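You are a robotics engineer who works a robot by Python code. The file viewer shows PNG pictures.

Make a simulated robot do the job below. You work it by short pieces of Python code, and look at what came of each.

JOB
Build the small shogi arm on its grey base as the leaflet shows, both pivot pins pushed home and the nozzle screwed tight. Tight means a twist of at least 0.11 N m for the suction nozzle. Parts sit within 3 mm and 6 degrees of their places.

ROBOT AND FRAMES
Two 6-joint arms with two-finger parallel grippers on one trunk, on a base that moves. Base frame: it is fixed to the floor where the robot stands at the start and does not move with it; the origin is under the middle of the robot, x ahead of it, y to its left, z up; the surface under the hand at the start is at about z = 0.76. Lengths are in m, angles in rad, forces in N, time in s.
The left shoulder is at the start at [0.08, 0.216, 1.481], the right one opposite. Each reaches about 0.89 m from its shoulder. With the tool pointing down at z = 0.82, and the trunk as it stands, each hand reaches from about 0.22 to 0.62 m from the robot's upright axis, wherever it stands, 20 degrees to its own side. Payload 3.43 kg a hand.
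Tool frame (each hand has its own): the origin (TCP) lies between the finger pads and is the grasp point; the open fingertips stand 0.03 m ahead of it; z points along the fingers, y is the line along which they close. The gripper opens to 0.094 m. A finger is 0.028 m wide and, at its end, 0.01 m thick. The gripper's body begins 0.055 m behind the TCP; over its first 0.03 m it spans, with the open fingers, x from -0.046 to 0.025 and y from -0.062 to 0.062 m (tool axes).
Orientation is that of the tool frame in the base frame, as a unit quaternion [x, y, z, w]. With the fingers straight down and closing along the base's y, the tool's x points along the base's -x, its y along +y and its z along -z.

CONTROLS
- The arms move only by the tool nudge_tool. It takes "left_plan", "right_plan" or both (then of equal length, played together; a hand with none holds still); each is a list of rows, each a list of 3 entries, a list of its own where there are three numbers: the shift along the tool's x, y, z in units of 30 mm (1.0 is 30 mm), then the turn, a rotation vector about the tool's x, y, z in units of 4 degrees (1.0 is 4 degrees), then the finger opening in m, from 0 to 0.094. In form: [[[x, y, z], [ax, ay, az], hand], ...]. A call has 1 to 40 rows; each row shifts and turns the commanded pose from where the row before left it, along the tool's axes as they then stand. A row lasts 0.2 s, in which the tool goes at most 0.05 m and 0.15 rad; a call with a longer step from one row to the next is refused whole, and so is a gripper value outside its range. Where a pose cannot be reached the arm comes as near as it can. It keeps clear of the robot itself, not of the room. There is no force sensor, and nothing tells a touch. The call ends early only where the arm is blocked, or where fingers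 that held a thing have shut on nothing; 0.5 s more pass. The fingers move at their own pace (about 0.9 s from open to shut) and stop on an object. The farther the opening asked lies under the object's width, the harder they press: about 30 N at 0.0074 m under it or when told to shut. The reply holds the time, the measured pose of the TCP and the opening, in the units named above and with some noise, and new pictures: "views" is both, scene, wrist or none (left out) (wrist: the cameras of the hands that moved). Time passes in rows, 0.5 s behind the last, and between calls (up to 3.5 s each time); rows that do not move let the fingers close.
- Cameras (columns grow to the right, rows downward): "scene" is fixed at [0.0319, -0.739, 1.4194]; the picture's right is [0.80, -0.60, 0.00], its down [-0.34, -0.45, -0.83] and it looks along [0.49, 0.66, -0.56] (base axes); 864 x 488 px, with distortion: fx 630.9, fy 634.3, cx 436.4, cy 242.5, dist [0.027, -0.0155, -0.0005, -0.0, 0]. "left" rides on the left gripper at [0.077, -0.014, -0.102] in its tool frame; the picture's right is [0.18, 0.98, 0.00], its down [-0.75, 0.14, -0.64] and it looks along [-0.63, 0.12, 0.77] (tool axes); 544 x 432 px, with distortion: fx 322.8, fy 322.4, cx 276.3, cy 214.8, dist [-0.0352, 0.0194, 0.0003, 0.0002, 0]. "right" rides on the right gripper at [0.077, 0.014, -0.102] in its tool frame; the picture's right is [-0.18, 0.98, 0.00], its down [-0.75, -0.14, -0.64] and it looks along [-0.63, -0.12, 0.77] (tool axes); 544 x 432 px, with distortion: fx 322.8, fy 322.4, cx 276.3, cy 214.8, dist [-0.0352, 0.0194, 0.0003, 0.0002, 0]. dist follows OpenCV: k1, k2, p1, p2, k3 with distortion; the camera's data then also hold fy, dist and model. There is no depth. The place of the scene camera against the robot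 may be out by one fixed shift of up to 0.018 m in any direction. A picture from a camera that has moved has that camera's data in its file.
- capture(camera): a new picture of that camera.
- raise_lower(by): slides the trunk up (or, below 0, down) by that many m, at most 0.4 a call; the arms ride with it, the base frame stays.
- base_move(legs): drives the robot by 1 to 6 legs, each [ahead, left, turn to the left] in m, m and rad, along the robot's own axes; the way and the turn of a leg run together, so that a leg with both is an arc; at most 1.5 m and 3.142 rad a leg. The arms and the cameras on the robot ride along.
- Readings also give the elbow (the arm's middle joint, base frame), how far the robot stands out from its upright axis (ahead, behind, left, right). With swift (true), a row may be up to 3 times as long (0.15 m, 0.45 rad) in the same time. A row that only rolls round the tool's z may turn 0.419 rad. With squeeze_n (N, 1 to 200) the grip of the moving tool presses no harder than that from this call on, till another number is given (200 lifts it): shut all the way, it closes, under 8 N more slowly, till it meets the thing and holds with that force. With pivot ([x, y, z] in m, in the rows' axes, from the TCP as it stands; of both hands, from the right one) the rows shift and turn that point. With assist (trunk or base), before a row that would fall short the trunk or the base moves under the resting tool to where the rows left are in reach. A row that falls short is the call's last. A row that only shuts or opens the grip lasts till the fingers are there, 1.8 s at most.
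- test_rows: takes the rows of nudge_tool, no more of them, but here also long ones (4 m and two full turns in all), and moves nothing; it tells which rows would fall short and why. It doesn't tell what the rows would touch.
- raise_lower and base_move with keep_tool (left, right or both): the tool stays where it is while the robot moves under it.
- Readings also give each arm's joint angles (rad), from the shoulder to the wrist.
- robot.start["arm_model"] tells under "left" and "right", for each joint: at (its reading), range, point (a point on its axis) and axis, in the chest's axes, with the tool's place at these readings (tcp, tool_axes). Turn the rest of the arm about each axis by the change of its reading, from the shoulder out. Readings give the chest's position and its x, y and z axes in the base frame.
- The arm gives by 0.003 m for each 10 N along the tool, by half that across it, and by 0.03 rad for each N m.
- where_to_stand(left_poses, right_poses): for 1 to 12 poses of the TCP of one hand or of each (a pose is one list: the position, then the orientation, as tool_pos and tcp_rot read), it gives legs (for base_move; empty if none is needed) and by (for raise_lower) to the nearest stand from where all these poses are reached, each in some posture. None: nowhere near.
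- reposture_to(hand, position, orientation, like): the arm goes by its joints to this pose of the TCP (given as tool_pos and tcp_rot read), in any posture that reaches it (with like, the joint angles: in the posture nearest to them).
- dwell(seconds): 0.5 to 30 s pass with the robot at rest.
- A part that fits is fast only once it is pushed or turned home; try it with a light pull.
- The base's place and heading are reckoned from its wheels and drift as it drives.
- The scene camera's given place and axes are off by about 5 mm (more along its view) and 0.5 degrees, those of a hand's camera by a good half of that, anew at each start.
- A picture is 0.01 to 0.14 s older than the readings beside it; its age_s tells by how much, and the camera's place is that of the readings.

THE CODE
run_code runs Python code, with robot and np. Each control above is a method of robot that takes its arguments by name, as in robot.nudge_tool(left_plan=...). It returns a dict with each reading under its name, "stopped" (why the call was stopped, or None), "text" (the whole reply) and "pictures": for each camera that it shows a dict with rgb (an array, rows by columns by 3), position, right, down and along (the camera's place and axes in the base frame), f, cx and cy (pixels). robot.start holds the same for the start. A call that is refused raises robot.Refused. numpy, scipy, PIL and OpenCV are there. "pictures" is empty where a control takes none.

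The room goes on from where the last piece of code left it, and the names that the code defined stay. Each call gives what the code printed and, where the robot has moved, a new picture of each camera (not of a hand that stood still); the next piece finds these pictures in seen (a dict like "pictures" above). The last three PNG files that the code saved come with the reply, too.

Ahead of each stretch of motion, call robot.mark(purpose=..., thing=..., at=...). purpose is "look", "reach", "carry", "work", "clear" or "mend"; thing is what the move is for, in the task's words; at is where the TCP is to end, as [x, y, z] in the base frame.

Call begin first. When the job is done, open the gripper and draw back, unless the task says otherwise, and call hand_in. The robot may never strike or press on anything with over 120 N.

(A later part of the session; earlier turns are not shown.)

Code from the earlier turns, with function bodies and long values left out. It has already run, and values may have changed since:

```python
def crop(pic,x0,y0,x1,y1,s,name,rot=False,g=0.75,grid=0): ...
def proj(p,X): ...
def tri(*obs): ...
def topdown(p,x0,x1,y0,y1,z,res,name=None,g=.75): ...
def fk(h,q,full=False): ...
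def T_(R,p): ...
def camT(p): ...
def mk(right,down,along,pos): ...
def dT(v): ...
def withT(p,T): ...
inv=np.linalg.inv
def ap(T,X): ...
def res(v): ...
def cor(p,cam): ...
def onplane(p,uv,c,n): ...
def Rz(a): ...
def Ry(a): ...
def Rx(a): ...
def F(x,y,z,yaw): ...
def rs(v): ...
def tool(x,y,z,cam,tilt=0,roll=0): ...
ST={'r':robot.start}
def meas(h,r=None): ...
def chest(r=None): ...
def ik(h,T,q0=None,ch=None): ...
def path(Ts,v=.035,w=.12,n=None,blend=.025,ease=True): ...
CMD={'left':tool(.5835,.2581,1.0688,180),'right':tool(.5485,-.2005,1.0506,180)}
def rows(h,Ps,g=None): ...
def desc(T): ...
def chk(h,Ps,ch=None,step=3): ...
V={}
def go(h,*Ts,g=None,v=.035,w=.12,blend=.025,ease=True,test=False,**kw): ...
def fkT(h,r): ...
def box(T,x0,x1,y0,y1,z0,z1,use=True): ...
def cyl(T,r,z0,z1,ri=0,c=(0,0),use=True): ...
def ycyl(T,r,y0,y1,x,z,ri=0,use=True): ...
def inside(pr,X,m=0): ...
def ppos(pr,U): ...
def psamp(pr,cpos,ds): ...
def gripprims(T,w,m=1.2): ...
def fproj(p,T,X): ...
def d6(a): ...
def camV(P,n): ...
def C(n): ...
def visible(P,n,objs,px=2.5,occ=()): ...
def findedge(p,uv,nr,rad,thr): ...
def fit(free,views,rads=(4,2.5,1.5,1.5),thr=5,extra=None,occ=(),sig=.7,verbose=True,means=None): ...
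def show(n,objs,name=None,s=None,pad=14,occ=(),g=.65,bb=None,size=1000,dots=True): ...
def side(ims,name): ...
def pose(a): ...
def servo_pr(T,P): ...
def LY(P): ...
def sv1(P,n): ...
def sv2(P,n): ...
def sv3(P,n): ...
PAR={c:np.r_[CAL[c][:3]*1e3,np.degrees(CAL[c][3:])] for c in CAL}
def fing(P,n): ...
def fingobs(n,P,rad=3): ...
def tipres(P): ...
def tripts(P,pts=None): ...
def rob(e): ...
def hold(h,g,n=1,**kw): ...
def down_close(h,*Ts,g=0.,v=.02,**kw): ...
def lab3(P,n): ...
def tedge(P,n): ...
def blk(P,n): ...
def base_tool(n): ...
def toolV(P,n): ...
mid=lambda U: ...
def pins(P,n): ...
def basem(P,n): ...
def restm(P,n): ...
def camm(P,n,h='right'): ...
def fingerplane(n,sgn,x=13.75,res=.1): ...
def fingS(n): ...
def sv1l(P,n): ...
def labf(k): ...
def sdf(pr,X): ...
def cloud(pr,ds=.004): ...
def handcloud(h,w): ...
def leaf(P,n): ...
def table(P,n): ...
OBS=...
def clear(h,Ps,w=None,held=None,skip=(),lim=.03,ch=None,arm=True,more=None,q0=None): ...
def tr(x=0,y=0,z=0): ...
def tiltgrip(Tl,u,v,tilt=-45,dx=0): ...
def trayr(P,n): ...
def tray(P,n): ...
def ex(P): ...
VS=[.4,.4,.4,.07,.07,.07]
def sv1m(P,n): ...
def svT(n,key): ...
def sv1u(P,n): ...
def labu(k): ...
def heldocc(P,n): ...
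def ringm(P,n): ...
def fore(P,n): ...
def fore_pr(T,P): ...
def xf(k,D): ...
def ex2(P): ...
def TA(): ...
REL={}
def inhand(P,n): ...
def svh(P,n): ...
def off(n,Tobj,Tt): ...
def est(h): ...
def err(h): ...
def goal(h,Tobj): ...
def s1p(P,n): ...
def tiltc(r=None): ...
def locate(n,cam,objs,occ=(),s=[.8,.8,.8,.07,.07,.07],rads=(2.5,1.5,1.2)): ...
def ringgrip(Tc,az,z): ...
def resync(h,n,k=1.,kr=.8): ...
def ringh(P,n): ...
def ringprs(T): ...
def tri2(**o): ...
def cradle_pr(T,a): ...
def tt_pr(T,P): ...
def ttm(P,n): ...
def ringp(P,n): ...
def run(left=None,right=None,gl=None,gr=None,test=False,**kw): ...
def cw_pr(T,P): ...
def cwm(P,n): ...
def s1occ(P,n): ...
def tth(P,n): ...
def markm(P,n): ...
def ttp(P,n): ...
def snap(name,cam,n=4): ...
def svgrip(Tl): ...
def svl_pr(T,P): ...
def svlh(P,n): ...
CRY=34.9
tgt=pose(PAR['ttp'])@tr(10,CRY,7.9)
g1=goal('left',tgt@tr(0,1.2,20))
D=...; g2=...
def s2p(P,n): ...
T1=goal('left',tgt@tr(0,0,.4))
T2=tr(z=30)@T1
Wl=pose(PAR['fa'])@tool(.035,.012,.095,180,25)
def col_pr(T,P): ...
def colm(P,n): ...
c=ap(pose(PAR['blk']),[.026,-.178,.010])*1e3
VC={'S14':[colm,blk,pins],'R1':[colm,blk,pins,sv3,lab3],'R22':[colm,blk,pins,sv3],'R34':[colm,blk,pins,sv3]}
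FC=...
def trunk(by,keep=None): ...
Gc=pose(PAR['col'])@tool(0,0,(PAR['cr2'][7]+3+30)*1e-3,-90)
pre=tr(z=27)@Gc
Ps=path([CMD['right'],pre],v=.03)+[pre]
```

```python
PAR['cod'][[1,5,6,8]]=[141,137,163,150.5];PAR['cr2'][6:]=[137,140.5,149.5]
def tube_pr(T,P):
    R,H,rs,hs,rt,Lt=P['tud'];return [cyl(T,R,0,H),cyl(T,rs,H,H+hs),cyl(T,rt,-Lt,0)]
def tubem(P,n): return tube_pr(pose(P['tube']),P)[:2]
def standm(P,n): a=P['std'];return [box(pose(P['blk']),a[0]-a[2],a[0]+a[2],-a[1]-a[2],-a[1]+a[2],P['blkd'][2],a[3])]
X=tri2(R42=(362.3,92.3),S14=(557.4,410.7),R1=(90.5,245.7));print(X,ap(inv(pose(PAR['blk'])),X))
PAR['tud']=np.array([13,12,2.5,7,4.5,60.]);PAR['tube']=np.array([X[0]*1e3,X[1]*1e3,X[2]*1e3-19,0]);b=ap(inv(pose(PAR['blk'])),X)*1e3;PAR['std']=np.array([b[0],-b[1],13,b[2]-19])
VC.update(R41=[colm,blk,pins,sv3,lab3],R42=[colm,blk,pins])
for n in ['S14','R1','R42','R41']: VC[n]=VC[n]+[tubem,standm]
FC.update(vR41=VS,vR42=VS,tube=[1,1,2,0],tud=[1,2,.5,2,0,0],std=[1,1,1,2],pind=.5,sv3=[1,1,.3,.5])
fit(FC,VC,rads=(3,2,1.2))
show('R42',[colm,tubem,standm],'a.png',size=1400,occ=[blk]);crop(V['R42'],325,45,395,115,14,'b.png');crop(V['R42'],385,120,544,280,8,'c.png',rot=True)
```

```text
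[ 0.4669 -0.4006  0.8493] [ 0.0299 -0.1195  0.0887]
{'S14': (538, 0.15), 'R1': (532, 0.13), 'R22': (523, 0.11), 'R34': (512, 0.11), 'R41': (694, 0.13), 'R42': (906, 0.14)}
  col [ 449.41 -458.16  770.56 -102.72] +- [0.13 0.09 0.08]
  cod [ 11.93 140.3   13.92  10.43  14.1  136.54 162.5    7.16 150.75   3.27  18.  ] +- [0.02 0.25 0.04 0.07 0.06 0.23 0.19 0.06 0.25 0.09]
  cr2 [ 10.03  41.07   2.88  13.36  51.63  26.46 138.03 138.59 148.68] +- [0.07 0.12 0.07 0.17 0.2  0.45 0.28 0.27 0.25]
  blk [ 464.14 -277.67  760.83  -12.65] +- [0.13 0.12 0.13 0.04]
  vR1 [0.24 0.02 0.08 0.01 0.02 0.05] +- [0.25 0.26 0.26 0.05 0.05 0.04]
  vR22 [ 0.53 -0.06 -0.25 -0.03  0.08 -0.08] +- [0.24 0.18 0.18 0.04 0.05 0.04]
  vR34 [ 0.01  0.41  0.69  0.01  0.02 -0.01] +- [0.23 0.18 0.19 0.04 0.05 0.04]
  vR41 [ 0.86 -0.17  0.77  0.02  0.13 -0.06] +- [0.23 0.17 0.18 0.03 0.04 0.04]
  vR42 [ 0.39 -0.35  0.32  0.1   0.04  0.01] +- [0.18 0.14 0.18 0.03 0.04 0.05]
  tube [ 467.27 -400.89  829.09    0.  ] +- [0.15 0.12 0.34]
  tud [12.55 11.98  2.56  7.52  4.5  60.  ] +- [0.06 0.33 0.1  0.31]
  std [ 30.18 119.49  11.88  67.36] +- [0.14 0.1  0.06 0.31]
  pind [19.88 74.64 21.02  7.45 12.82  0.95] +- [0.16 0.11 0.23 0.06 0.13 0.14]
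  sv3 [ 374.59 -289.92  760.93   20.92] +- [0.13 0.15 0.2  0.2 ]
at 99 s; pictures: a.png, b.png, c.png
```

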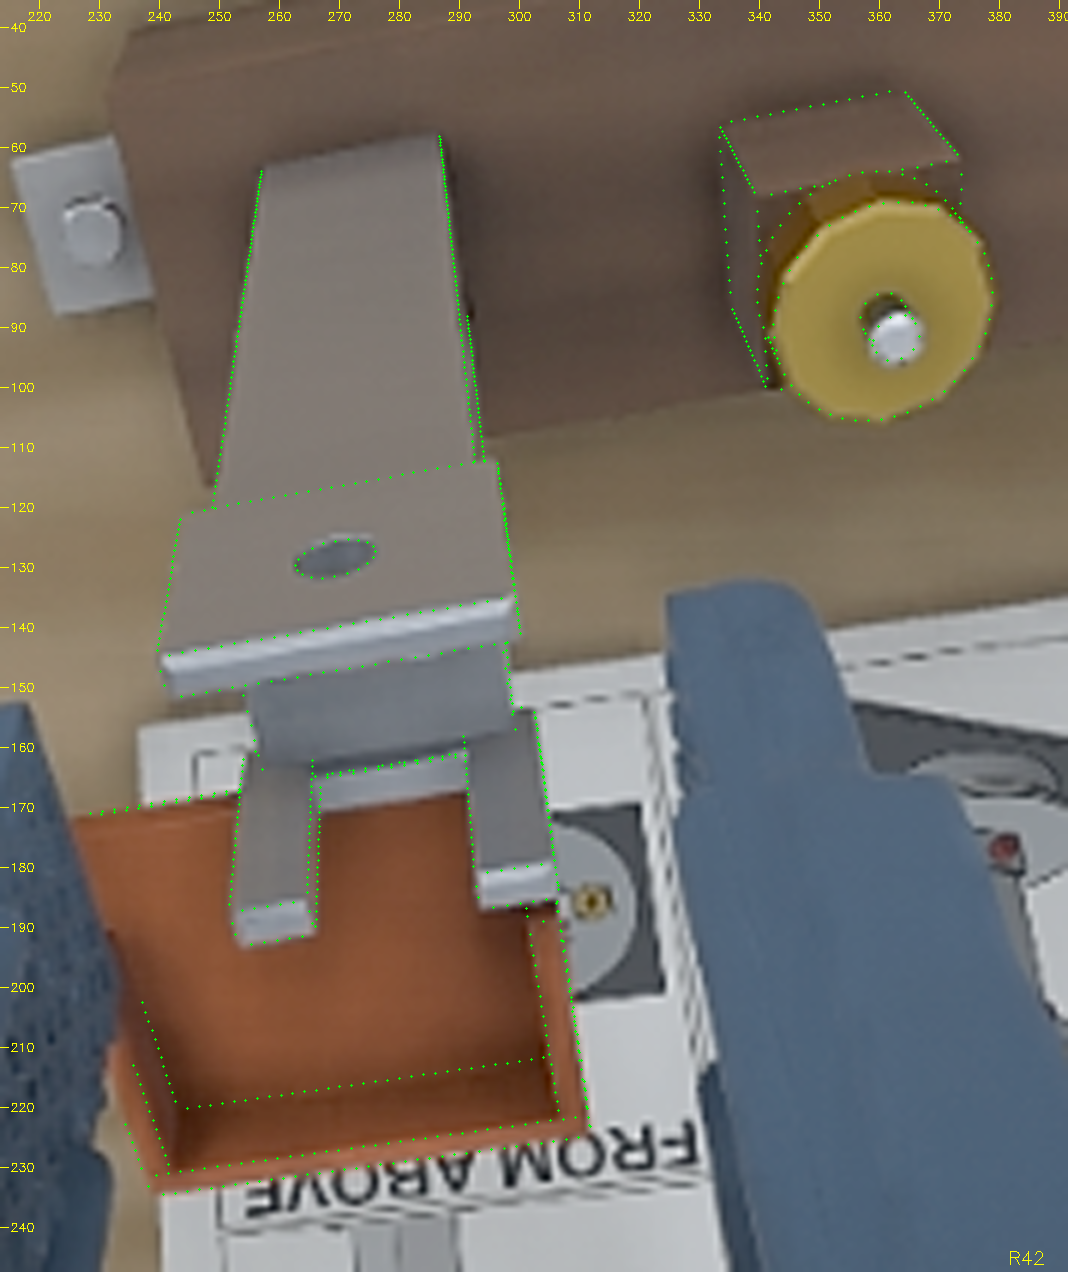

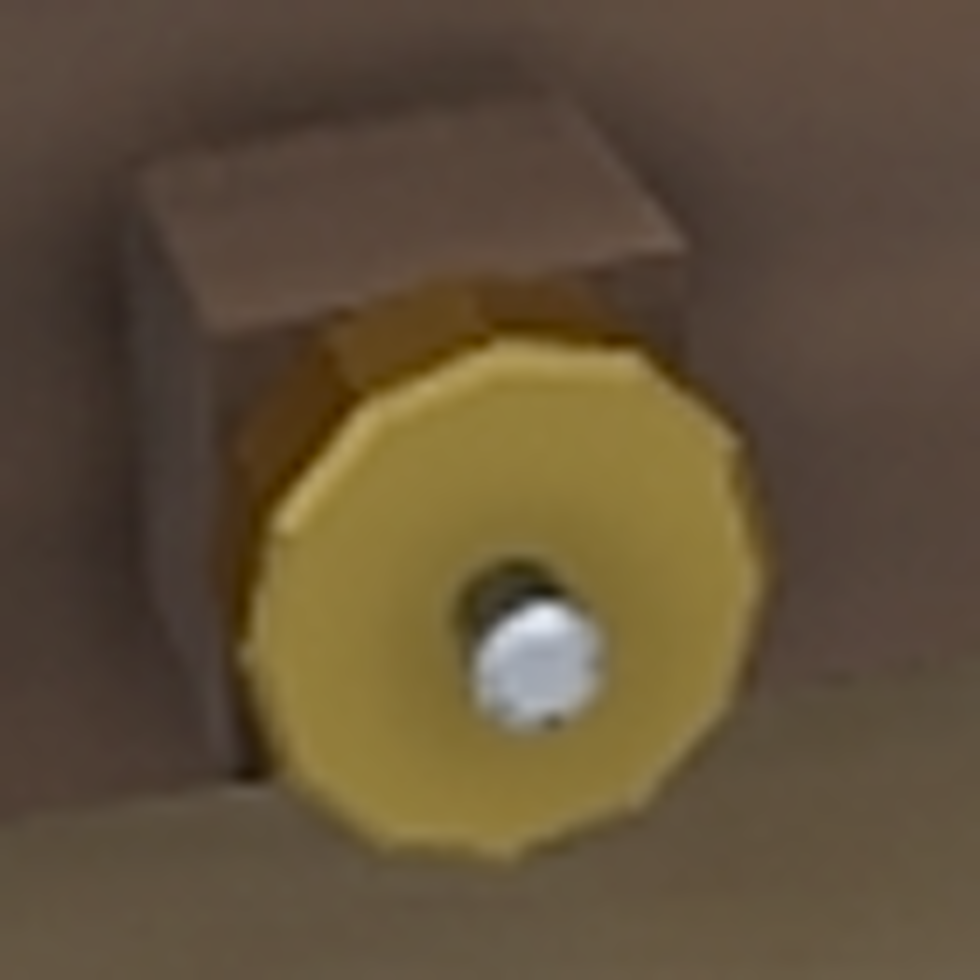

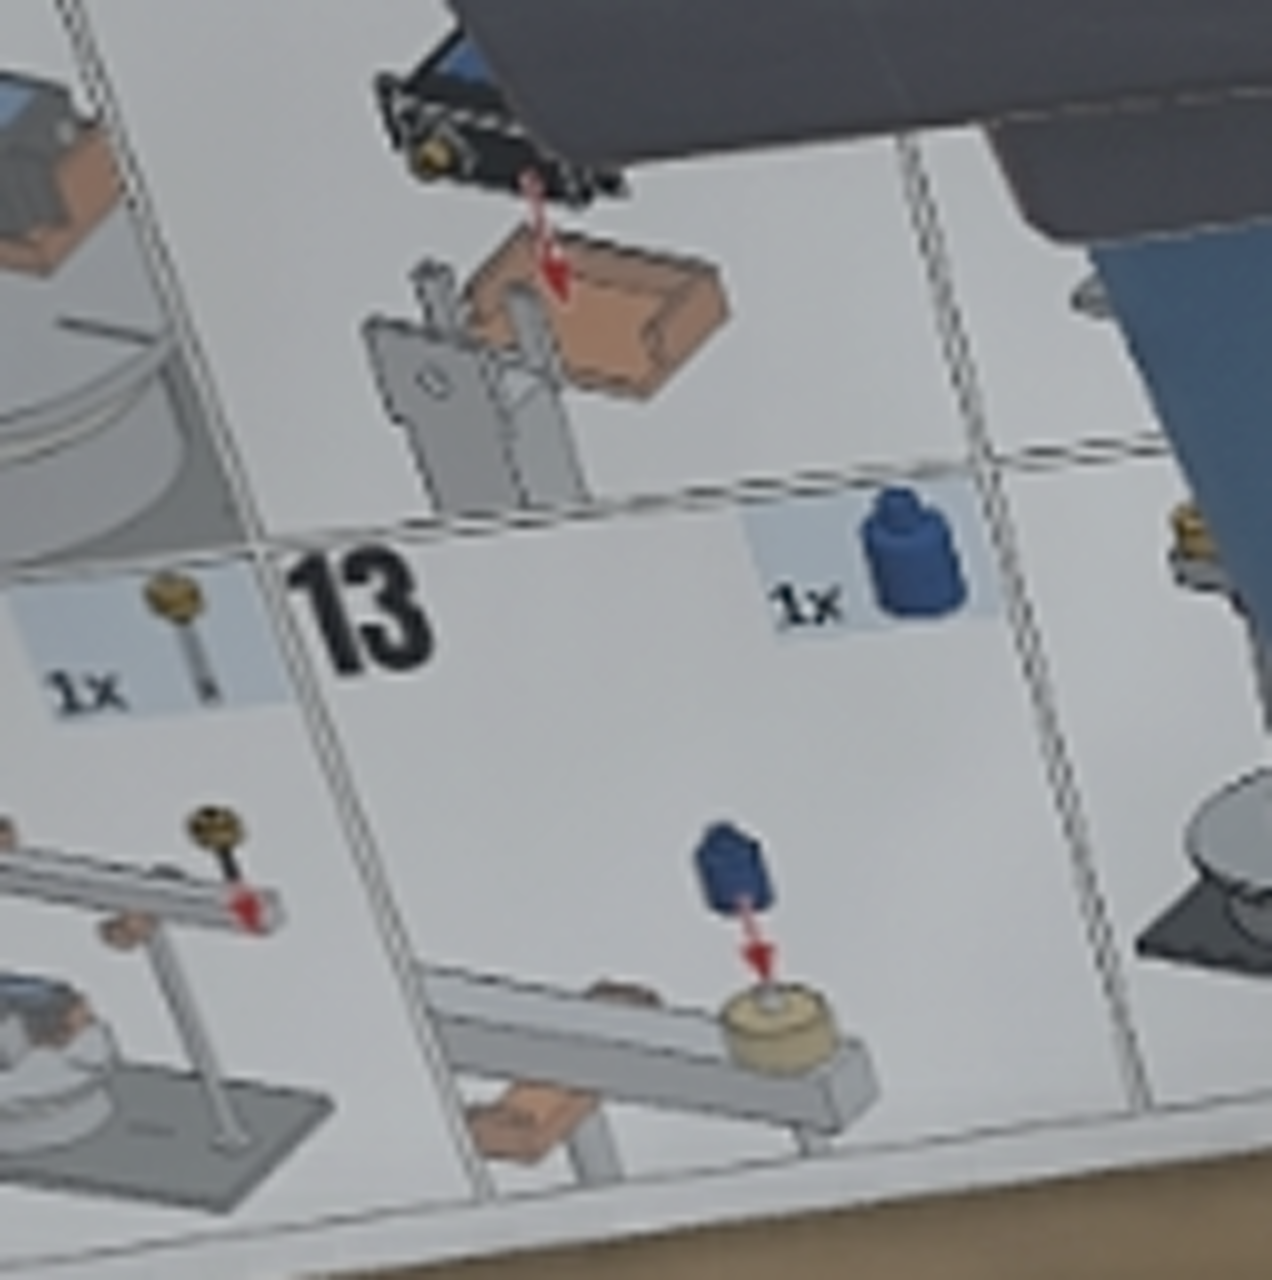

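```python
PAR['cr2'][[3,6,7,8]]=[14.5,137.5,140.5,149.3]
resync('right','R42',1,.4)
Gc=pose(PAR['col'])@tool(0,0,.1735,-90)
down_close('right',Gc,v=.012);print(err('right'),tiltc())
locate('R43','right',[blk,pins,tubem,standm],[colm])
REL['right']=inv(toolV(PAR,'R43'))@pose(PAR['col']);PAR['h']=np.zeros(6);print(REL['right'])
def colh(P,n): return col_pr(inhand(P,n),P)
fit({'h':[.7,.7,.3,.4,.4,.4]},{'R43':[colh]},occ=[blk],rads=(2.5,1.5,1.2))
tgt=pose(PAR['ttp']);Gp=goal('right',tgt)
robot.mark(purpose='carry',thing='upper arm',at=Gp[:3,3].tolist())
T1=tr(z=40)@CMD['right'];r=run(right=path([CMD['right'],T1],v=.01)+[T1]);print(err('right'),tiltc())
locate('R44','right',[blk,pins,tubem,standm],[colh])
side([show('R43',[colh],occ=[blk],bb=(225,40,325,240),s=6),show('R44',[colh],bb=(225,40,325,240),s=6)],'a.png')
```

```text
right rows 6 [ 0.4528 -0.4581  0.9452] az 167.14 zdir [-0.0004 -0.004  -1.    ] err mm [3.4 0.1 1.1] rot [-0.23  0.03 -0.13] w 0.0278 q [1.161, 0.375, 0.0, 1.382, -0.002, -1.756, -0.935]
t 101.2 chest [0.177, 0.2031, 1.4516] stopped None
[3.  0.1 1.3] [1. 1.]
{'R43': (376, 0.1)}
  vR43 [ 0.9  -0.05  0.76  0.02  0.04 -0.02] +- [0.24 0.2  0.2  0.05 0.05 0.04]
R43 [ 0.4505 -0.458   0.9445] az 167.26 zdir [-0.0023 -0.0031 -1.    ] vs cmd [1.05 0.13 0.41]
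[[-0.0003 -1.      0.0015  0.0007]
 [-1.      0.0003 -0.0035  0.0002]
 [ 0.0035 -0.0015 -1.      0.1739]
 [ 0.      0.      0.      1.    ]]
{'R43': (370, 0.16)}
  h [-0.25 -0.42 -0.66 -0.28  0.   -0.18] +- [0.11 0.24 0.16 0.07 0.05 0.14]
right rows 8 [ 0.4511 -0.4584  0.9846] az 167.14 zdir [-0.0004 -0.004  -1.    ] err mm [ 1.7 -0.2  0.5] rot [-0.23  0.03 -0.13] w 0.0278 q [1.162, 0.389, 0.0, 1.487, -0.002, -1.873, -0.937]
t 103.3 chest [0.1772, 0.2027, 1.4516] stopped None
[ 2.  -0.3  1. ] [ 2. -2.]
{'R44': (313, 0.11)}
  vR44 [ 1.02 -0.37  0.44  0.05  0.04 -0.03] +- [0.29 0.25 0.26 0.05 0.05 0.05]
R44 [ 0.4497 -0.4585  0.9842] az 167.24 zdir [-0.0015 -0.0032 -1.    ] vs cmd [ 0.26 -0.3   0.14]
at 103 s; pictures: scene, right, a.png
```

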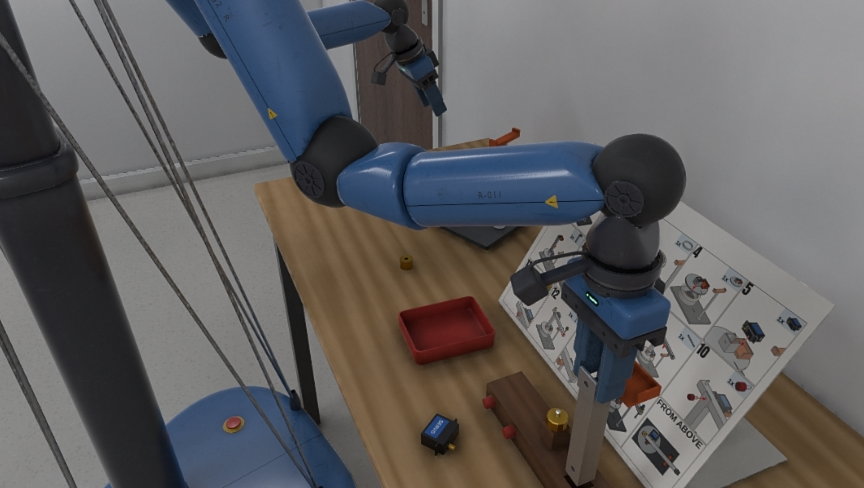

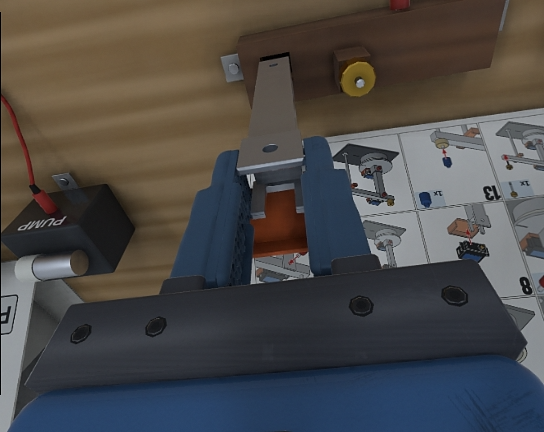

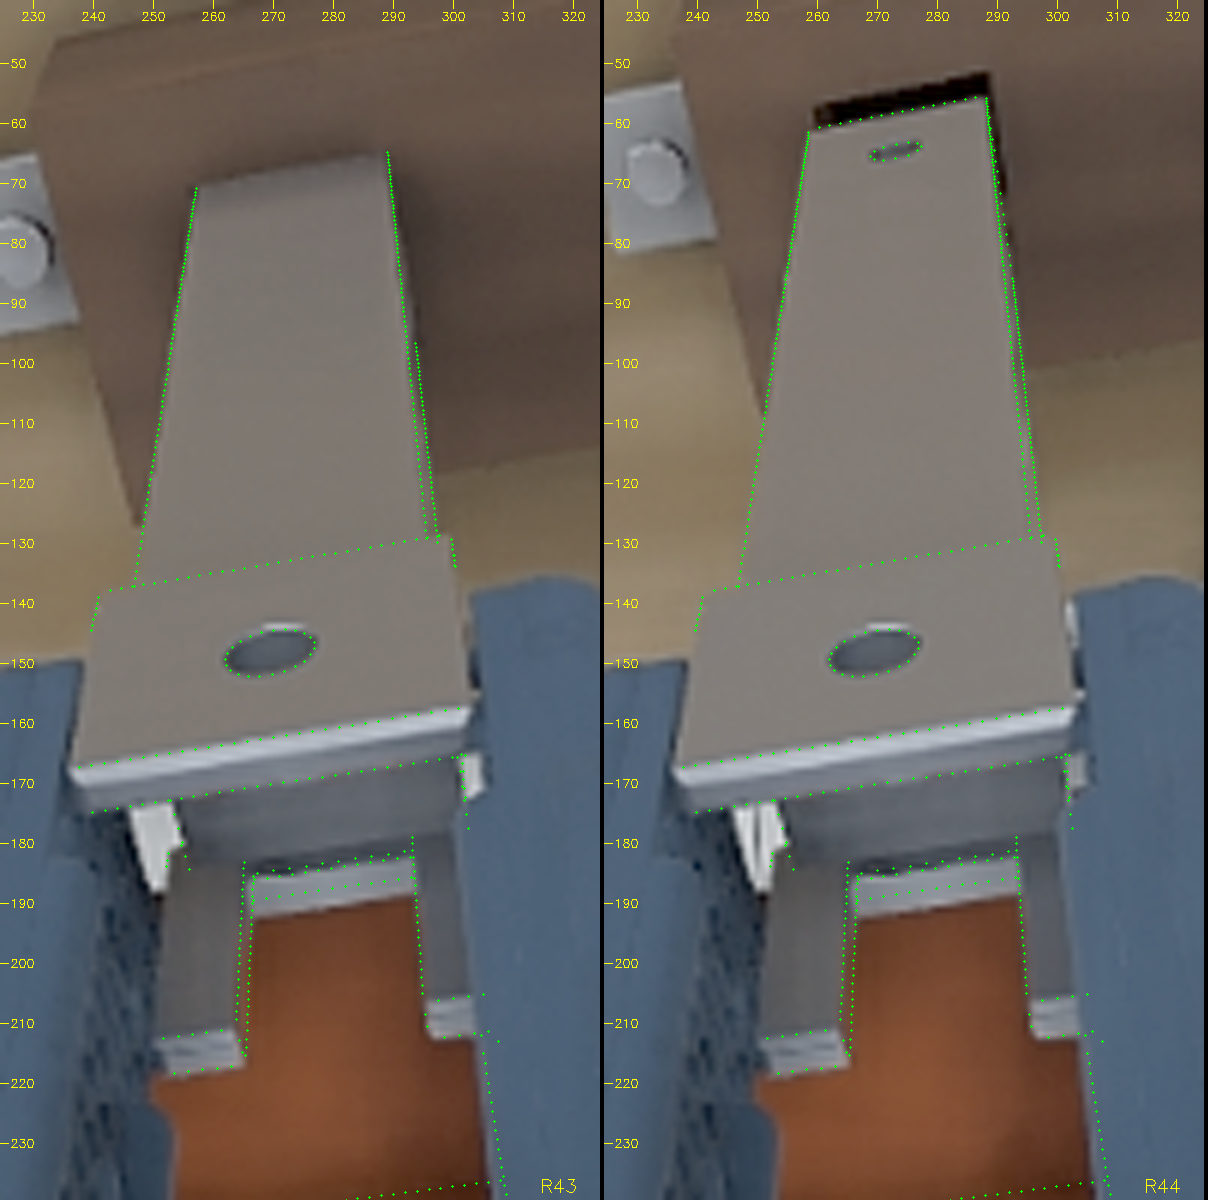

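```python
del OBS['col'];OBS['tube']=lambda P,n:tubem(P,n)+standm(P,n)
r=trunk(.048)
pre=goal('right',tgt@tr(z=38))
Ps=path([CMD['right'],tool(.56,-.25,1.026,175),tool(.665,.11,1.04,188),tr(z=14)@pre,pre],v=.035,blend=.025)+[pre]*2
clear('right',Ps,w=.028,held=col_pr(REL['right'],PAR))
r=run(right=Ps);print(tiltc())
locate('R45','right',[basem,ttp,s2p,markm],[colh,ringp,restm],s=[1,1,1,.1,.1,.1],rads=(4,2,1.2));snap('S45','scene')
fit({'h':[.7,.7,.3,.4,.4,.4]},{'R44':[colh],'R45':[colh]},rads=(2,1.2))
off('R45',inhand(PAR,'R45'),tgt)
show('R45',[colh,ttp,s2p],'a.png',bb=(220,25,330,175),s=8)
```

```text
t 104.5 chest [0.1776, 0.2019, 1.4977] stopped None
clear: {'held-tt': (np.float64(7.6), 22), 'held-tube': (np.float64(7.7), 2), 'held-s2': (np.float64(11.8), 22)}
  ik err 0.0000 qmin [-0.36  0.04  1.31 -0.   -2.01 -0.93] qmax [ 1.15  0.49  1.96  0.   -1.81  0.17] last [-0.36  0.49  1.31 -0.   -1.81  0.17]
right rows 25 [0.7477 0.1723 1.0308] az -168.75 zdir [ 0.0064 -0.0034 -1.    ] err mm [1.6 0.1 0.8] rot [-0.04 -0.14  0.1 ] w 0.0278 q [-0.36, 0.497, 0.0, 1.311, -0.005, -1.805, 0.166]
t 110.3 chest [0.1772, 0.2022, 1.4976] stopped None
[4. 0.]
{'R45': (383, 0.14)}
  vR45 [-0.45  0.18  0.04  0.02 -0.04 -0.01] +- [0.38 0.33 0.24 0.06 0.07 0.06]
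R45 [0.7469 0.1719 1.0304] az -168.76 zdir [ 0.0054 -0.0039 -1.    ] vs cmd [ 0.77 -0.3   0.31]
{'R44': (440, 0.14), 'R45': (440, 0.15)}
  h [-0.18 -0.33 -0.69 -0.27 -0.06 -0.4 ] +- [0.05 0.09 0.1  0.03 0.03 0.1 ]
offset in target frame mm [ 0.75  1.   38.28] deg [ 0.08 -0.14 -0.13]
at 110 s; pictures: scene, right, left, a.png
```

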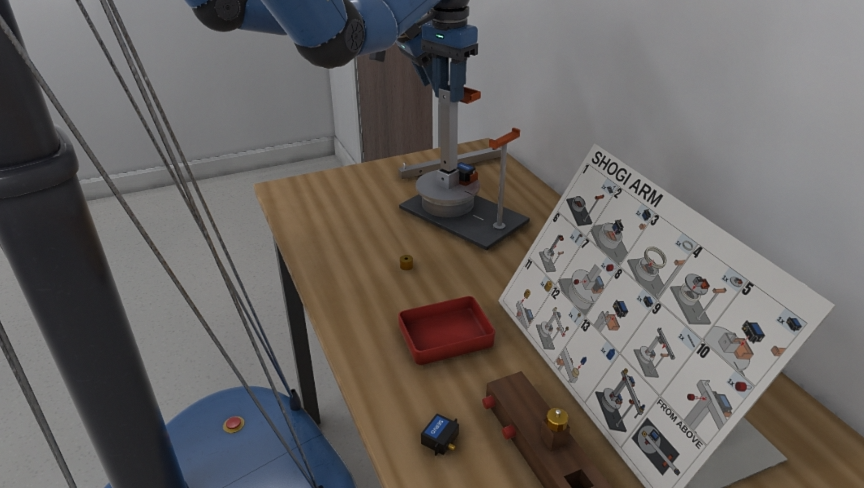

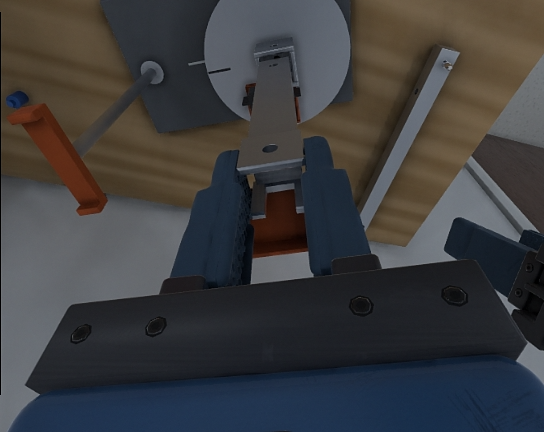

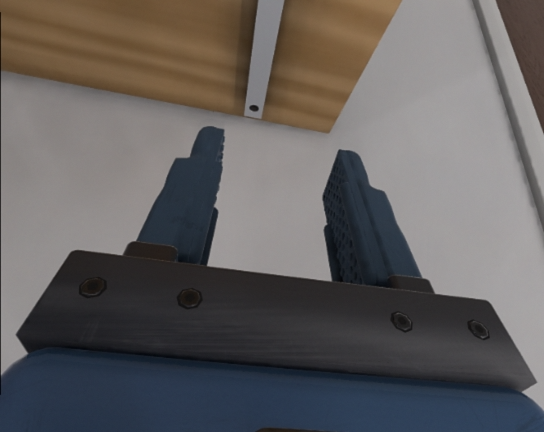

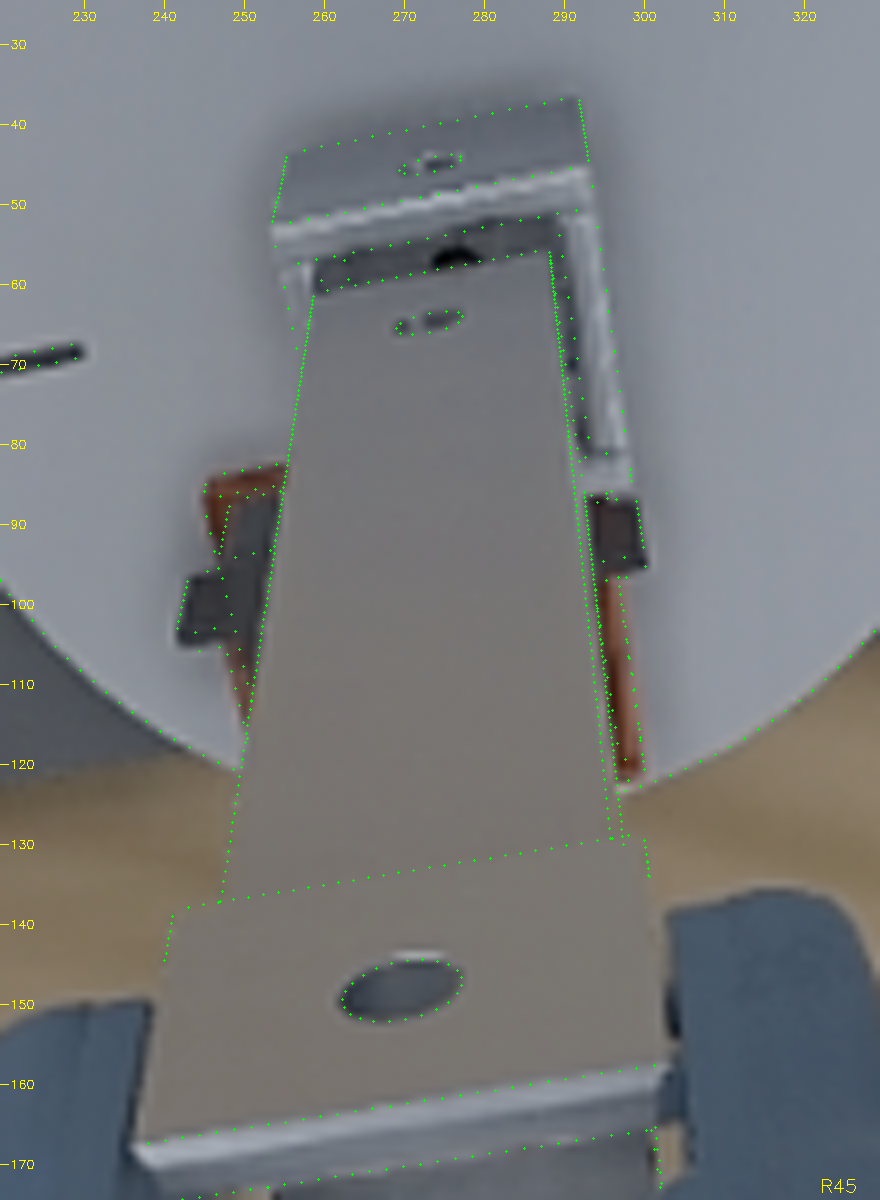

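```python
def aim(h,n,Tt,pt=np.zeros(3)):
    """commanded pose (shift only, from view n) that brings the held part's point to the target"""
    d=Tt[:3,3]-ap(inhand(PAR,n),pt);return tr(*(d*1e3))@V[n]['cmd'][h]
g=aim('right','R45',tgt@tr(z=34));run(right=[g,g,g])
locate('R46','right',[basem,ttp,s2p,markm],[colh,ringp,restm],rads=(3,2,1.2));D=off('R46',inhand(PAR,'R46'),tgt)
g1=aim('right','R46',tgt@tr(z=33));g2=aim('right','R46',tgt@tr(z=26))
run(right=[g1]+path([g1,g2],n=3,ease=False)+[g2]);print(err('right'),tiltc())
locate('R47','right',[basem,ttp,s2p,markm],[colh,ringp,restm],rads=(3,2,1.2));D=off('R47',inhand(PAR,'R47'),tgt)
show('R47',[colh,ttp,s2p],'a.png',bb=(220,25,330,175),s=8)
```

```text
right rows 3 [0.7461 0.172  1.0267] az -168.75 zdir [ 0.0044 -0.0036 -1.    ] err mm [ 1.1 -0.8  0.9] rot [-0.05 -0.02  0.1 ] w 0.0278 q [-0.36, 0.494, 0.0, 1.304, -0.005, -1.794, 0.166]
t 111.0 chest [0.1771, 0.2021, 1.4976] stopped None
{'R46': (396, 0.13)}
  vR46 [-0.48  0.23  0.34  0.   -0.02 -0.02] +- [0.3  0.27 0.23 0.05 0.05 0.05]
R46 [0.7461 0.1719 1.0264] az -168.77 zdir [ 0.0047 -0.0041 -1.    ] vs cmd [ 1.11 -0.87  0.62]
offset in target frame mm [ 0.62  0.11 34.31] deg [ 0.04 -0.14 -0.14]
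right rows 5 [0.7474 0.172  1.0187] az -168.75 zdir [ 0.0024 -0.0038 -1.    ] err mm [ 2.6 -1.4  1.2] rot [-0.06  0.09  0.1 ] w 0.0278 q [-0.361, 0.494, 0.0, 1.279, -0.005, -1.772, 0.168]
t 112.1 chest [0.1771, 0.2021, 1.4976] stopped None
[ 2.2 -1.4  1.3] [3. 0.]
{'R47': (402, 0.14)}
  vR47 [-0.51  1.08 -0.08  0.01 -0.04 -0.01] +- [0.29 0.26 0.22 0.05 0.05 0.05]
R47 [0.746  0.1727 1.0185] az -168.79 zdir [ 0.0029 -0.0043 -1.    ] vs cmd [ 1.24 -0.65  1.03]
offset in target frame mm [-0.21 -0.16 26.41] deg [-0.07 -0.13 -0.16]
at 112 s; pictures: scene, right, a.png
```

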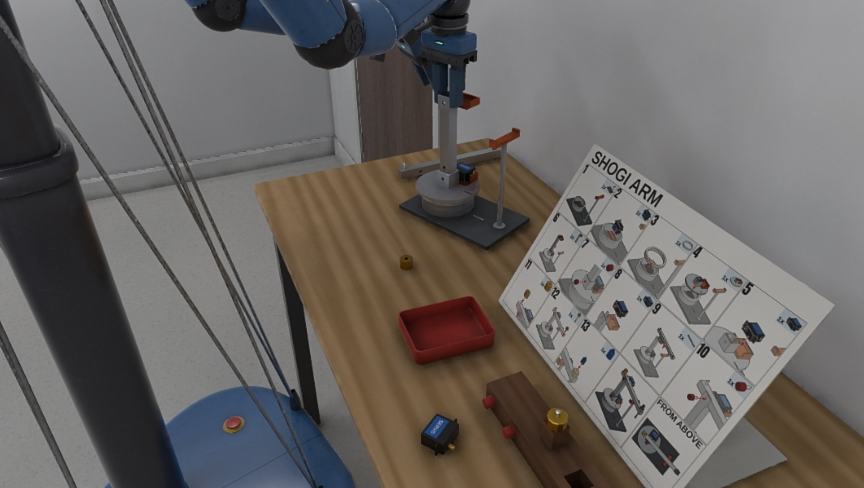

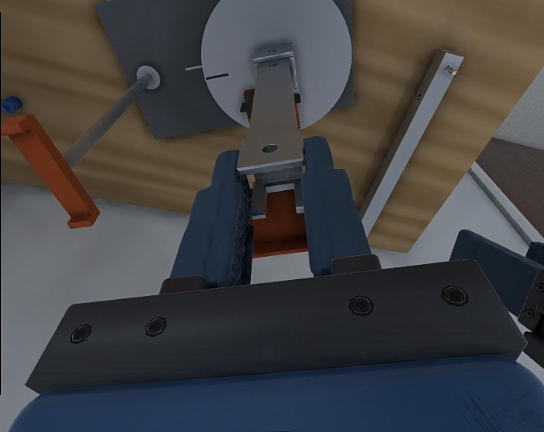

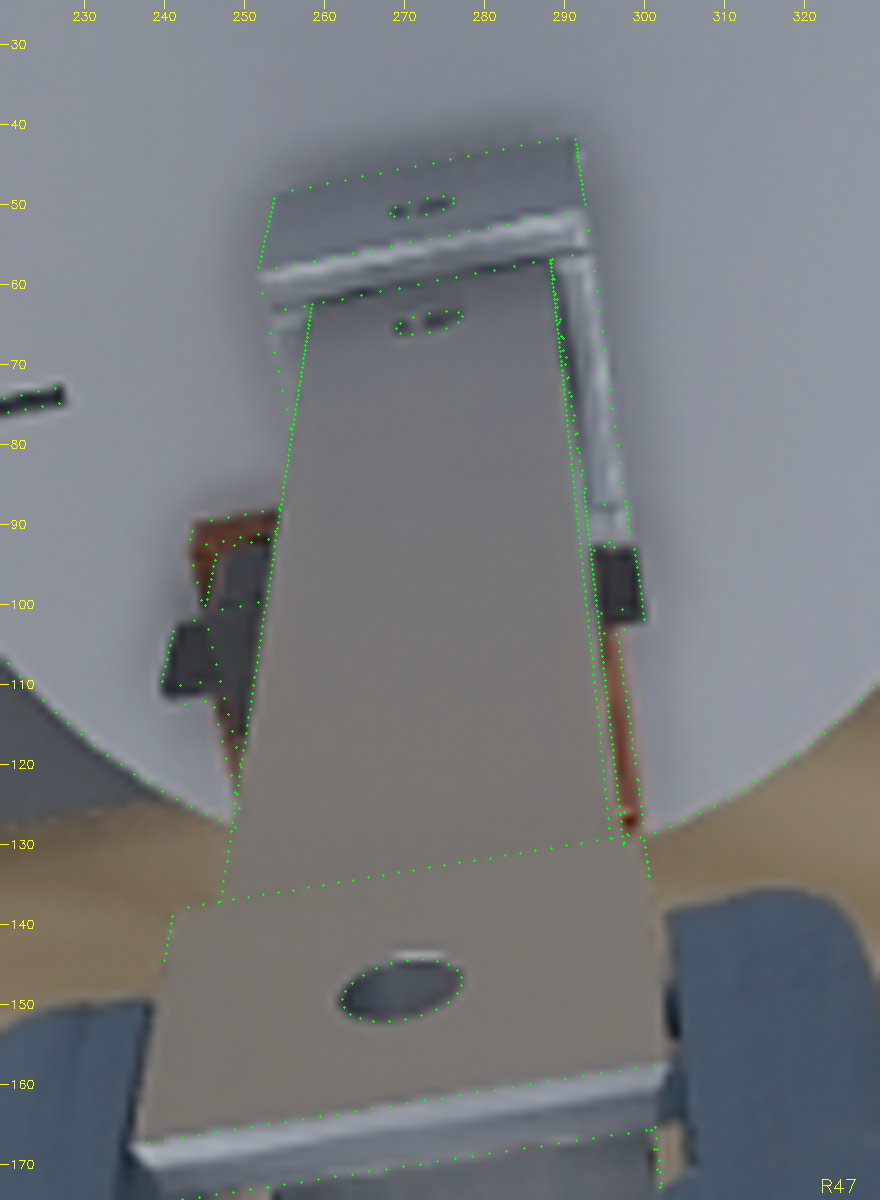

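```python
g3=aim('right','R47',tgt@tr(z=14))
run(right=path([CMD['right'],g3],n=3,ease=False));e=err('right');print(e,tiltc())
if e[2]<3.5 and tiltc()[0]>-2:
    g4=aim('right','R47',tgt@tr(z=-2.5));run(right=path([g3,g4],n=4,ease=False)+[g4]);print(err('right'),tiltc())
locate('R48','right',[basem,ttp,s2p,markm],[colh,ringp,restm],rads=(3,2,1.2))
fit({'h':[.5,.5,.3,.3,.3,.3]},{'R48':[colh]},occ=[ttp],rads=(2,1.2));D=off('R48',inhand(PAR,'R48'),tgt)
show('R48',[colh,ttp,s2p],'a.png',bb=(220,25,330,175),s=8)
```

```text
right rows 3 [0.7451 0.1733 1.0056] az -168.75 zdir [ 0.0044 -0.0036 -1.    ] err mm [0.1 0.1 0.6] rot [-0.05 -0.02  0.1 ] w 0.0278 q [-0.363, 0.489, 0.0, 1.25, -0.007, -1.735, 0.169]
t 113.0 chest [0.1772, 0.2022, 1.4976] stopped None
[ 0.7 -0.3  1.2] [4. 0.]
right rows 5 [0.7453 0.1722 0.9956] az -168.75 zdir [ 0.0044 -0.0036 -1.    ] err mm [ 0.3 -1.   7.1] rot [-0.05 -0.02  0.1 ] w 0.0278 q [-0.361, 0.494, 0.0, 1.203, -0.005, -1.695, 0.168]
t 114.2 chest [0.1737, 0.2016, 1.4996] stopped None
[ 0.2 -1.2  7.9] [-12.   0.]
{'R48': (435, 0.16)}
  vR48 [-0.77  0.41  1.05 -0.   -0.04 -0.02] +- [0.26 0.23 0.18 0.05 0.05 0.04]
R48 [0.7456 0.1723 0.995 ] az -168.77 zdir [ 0.0048 -0.0038 -1.    ] vs cmd [ 0.65 -0.87  6.45]
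{'R48': (408, 0.18)}
  h [-0.12 -0.74 -0.44 -0.37 -0.12 -0.61] +- [0.08 0.24 0.16 0.07 0.04 0.13]
offset in target frame mm [ 0.15 -0.69  3.16] deg [-0.06 -0.18 -0.35]
at 114 s; pictures: scene, right, a.png
```

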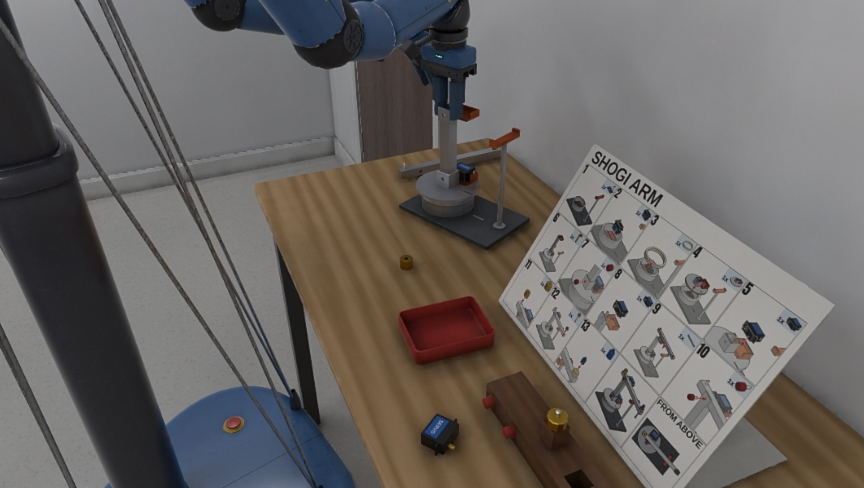

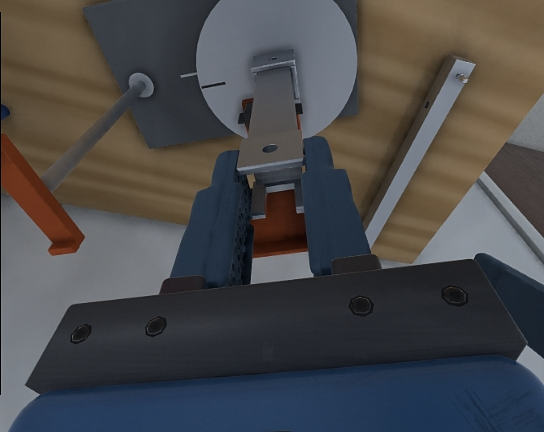

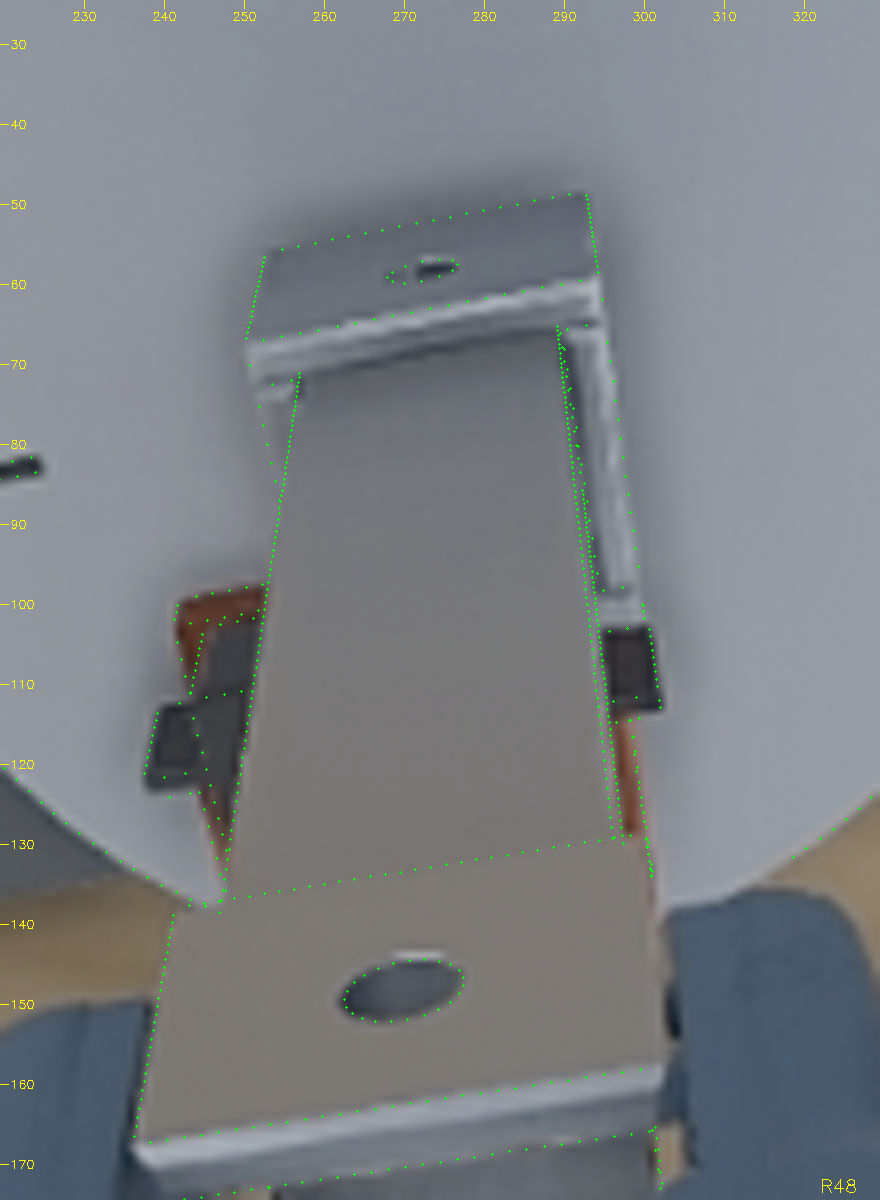

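```python
snap('S48','scene',8)
def col_pr(T,P):
    w,zf,cw,yi,yo,zc,zt,sl,zp,rp,z1=P['cod']
    return [box(T,-w,w,-w,w,P['cz'][0],zf),box(T,-cw,cw,-yo,-yi,zc,zt),box(T,-cw,-sl,yi,yo,zc,zt),box(T,sl,cw,yi,yo,zc,zt),ycyl(T,rp,-yo-.03,-yo-.02,0,zp,use=lambda U:U[:,2]==0),ycyl(T,3.2,-w-.03,-w-.02,0,z1,use=lambda U:U[:,2]==0)]+cradle_pr(T,P['cr2'])
PAR['cz']=np.array([0.])
def colS(P,n): return colh(P,'R'+n[1:])
fit({'rs':[1,.3,.3,.3,2,2,.5,1,.5,2]},{n:[restm] for n in ['R45','R46','R47','R48','S48','S14']},rads=(4,2.5,1.5))
side([show('S45',[colS,ttp],bb=(425,145,470,195),s=16,dots=d) for d in (0,1)],'a.png')
show('R47',[restm],'b.png',bb=(0,90,120,240),s=7)
side([show('S48',[colS,ttp,restm],bb=(420,90,530,200),s=7,dots=d) for d in (0,1)],'c.png')
```

```text
{'R45': (317, 0.12), 'R46': (323, 0.11), 'R47': (325, 0.14), 'R48': (303, 0.18), 'S48': (138, 0.21), 'S14': (138, 0.21)}
  rs [134.92   4.87  11.9    4.87 182.64 189.69   7.8   35.76   4.78 195.73] +- [0.04 0.03 0.07 0.17 0.07 0.06 0.04 0.05 0.08 0.09]
at 114 s; pictures: a.png, b.png, c.png
```

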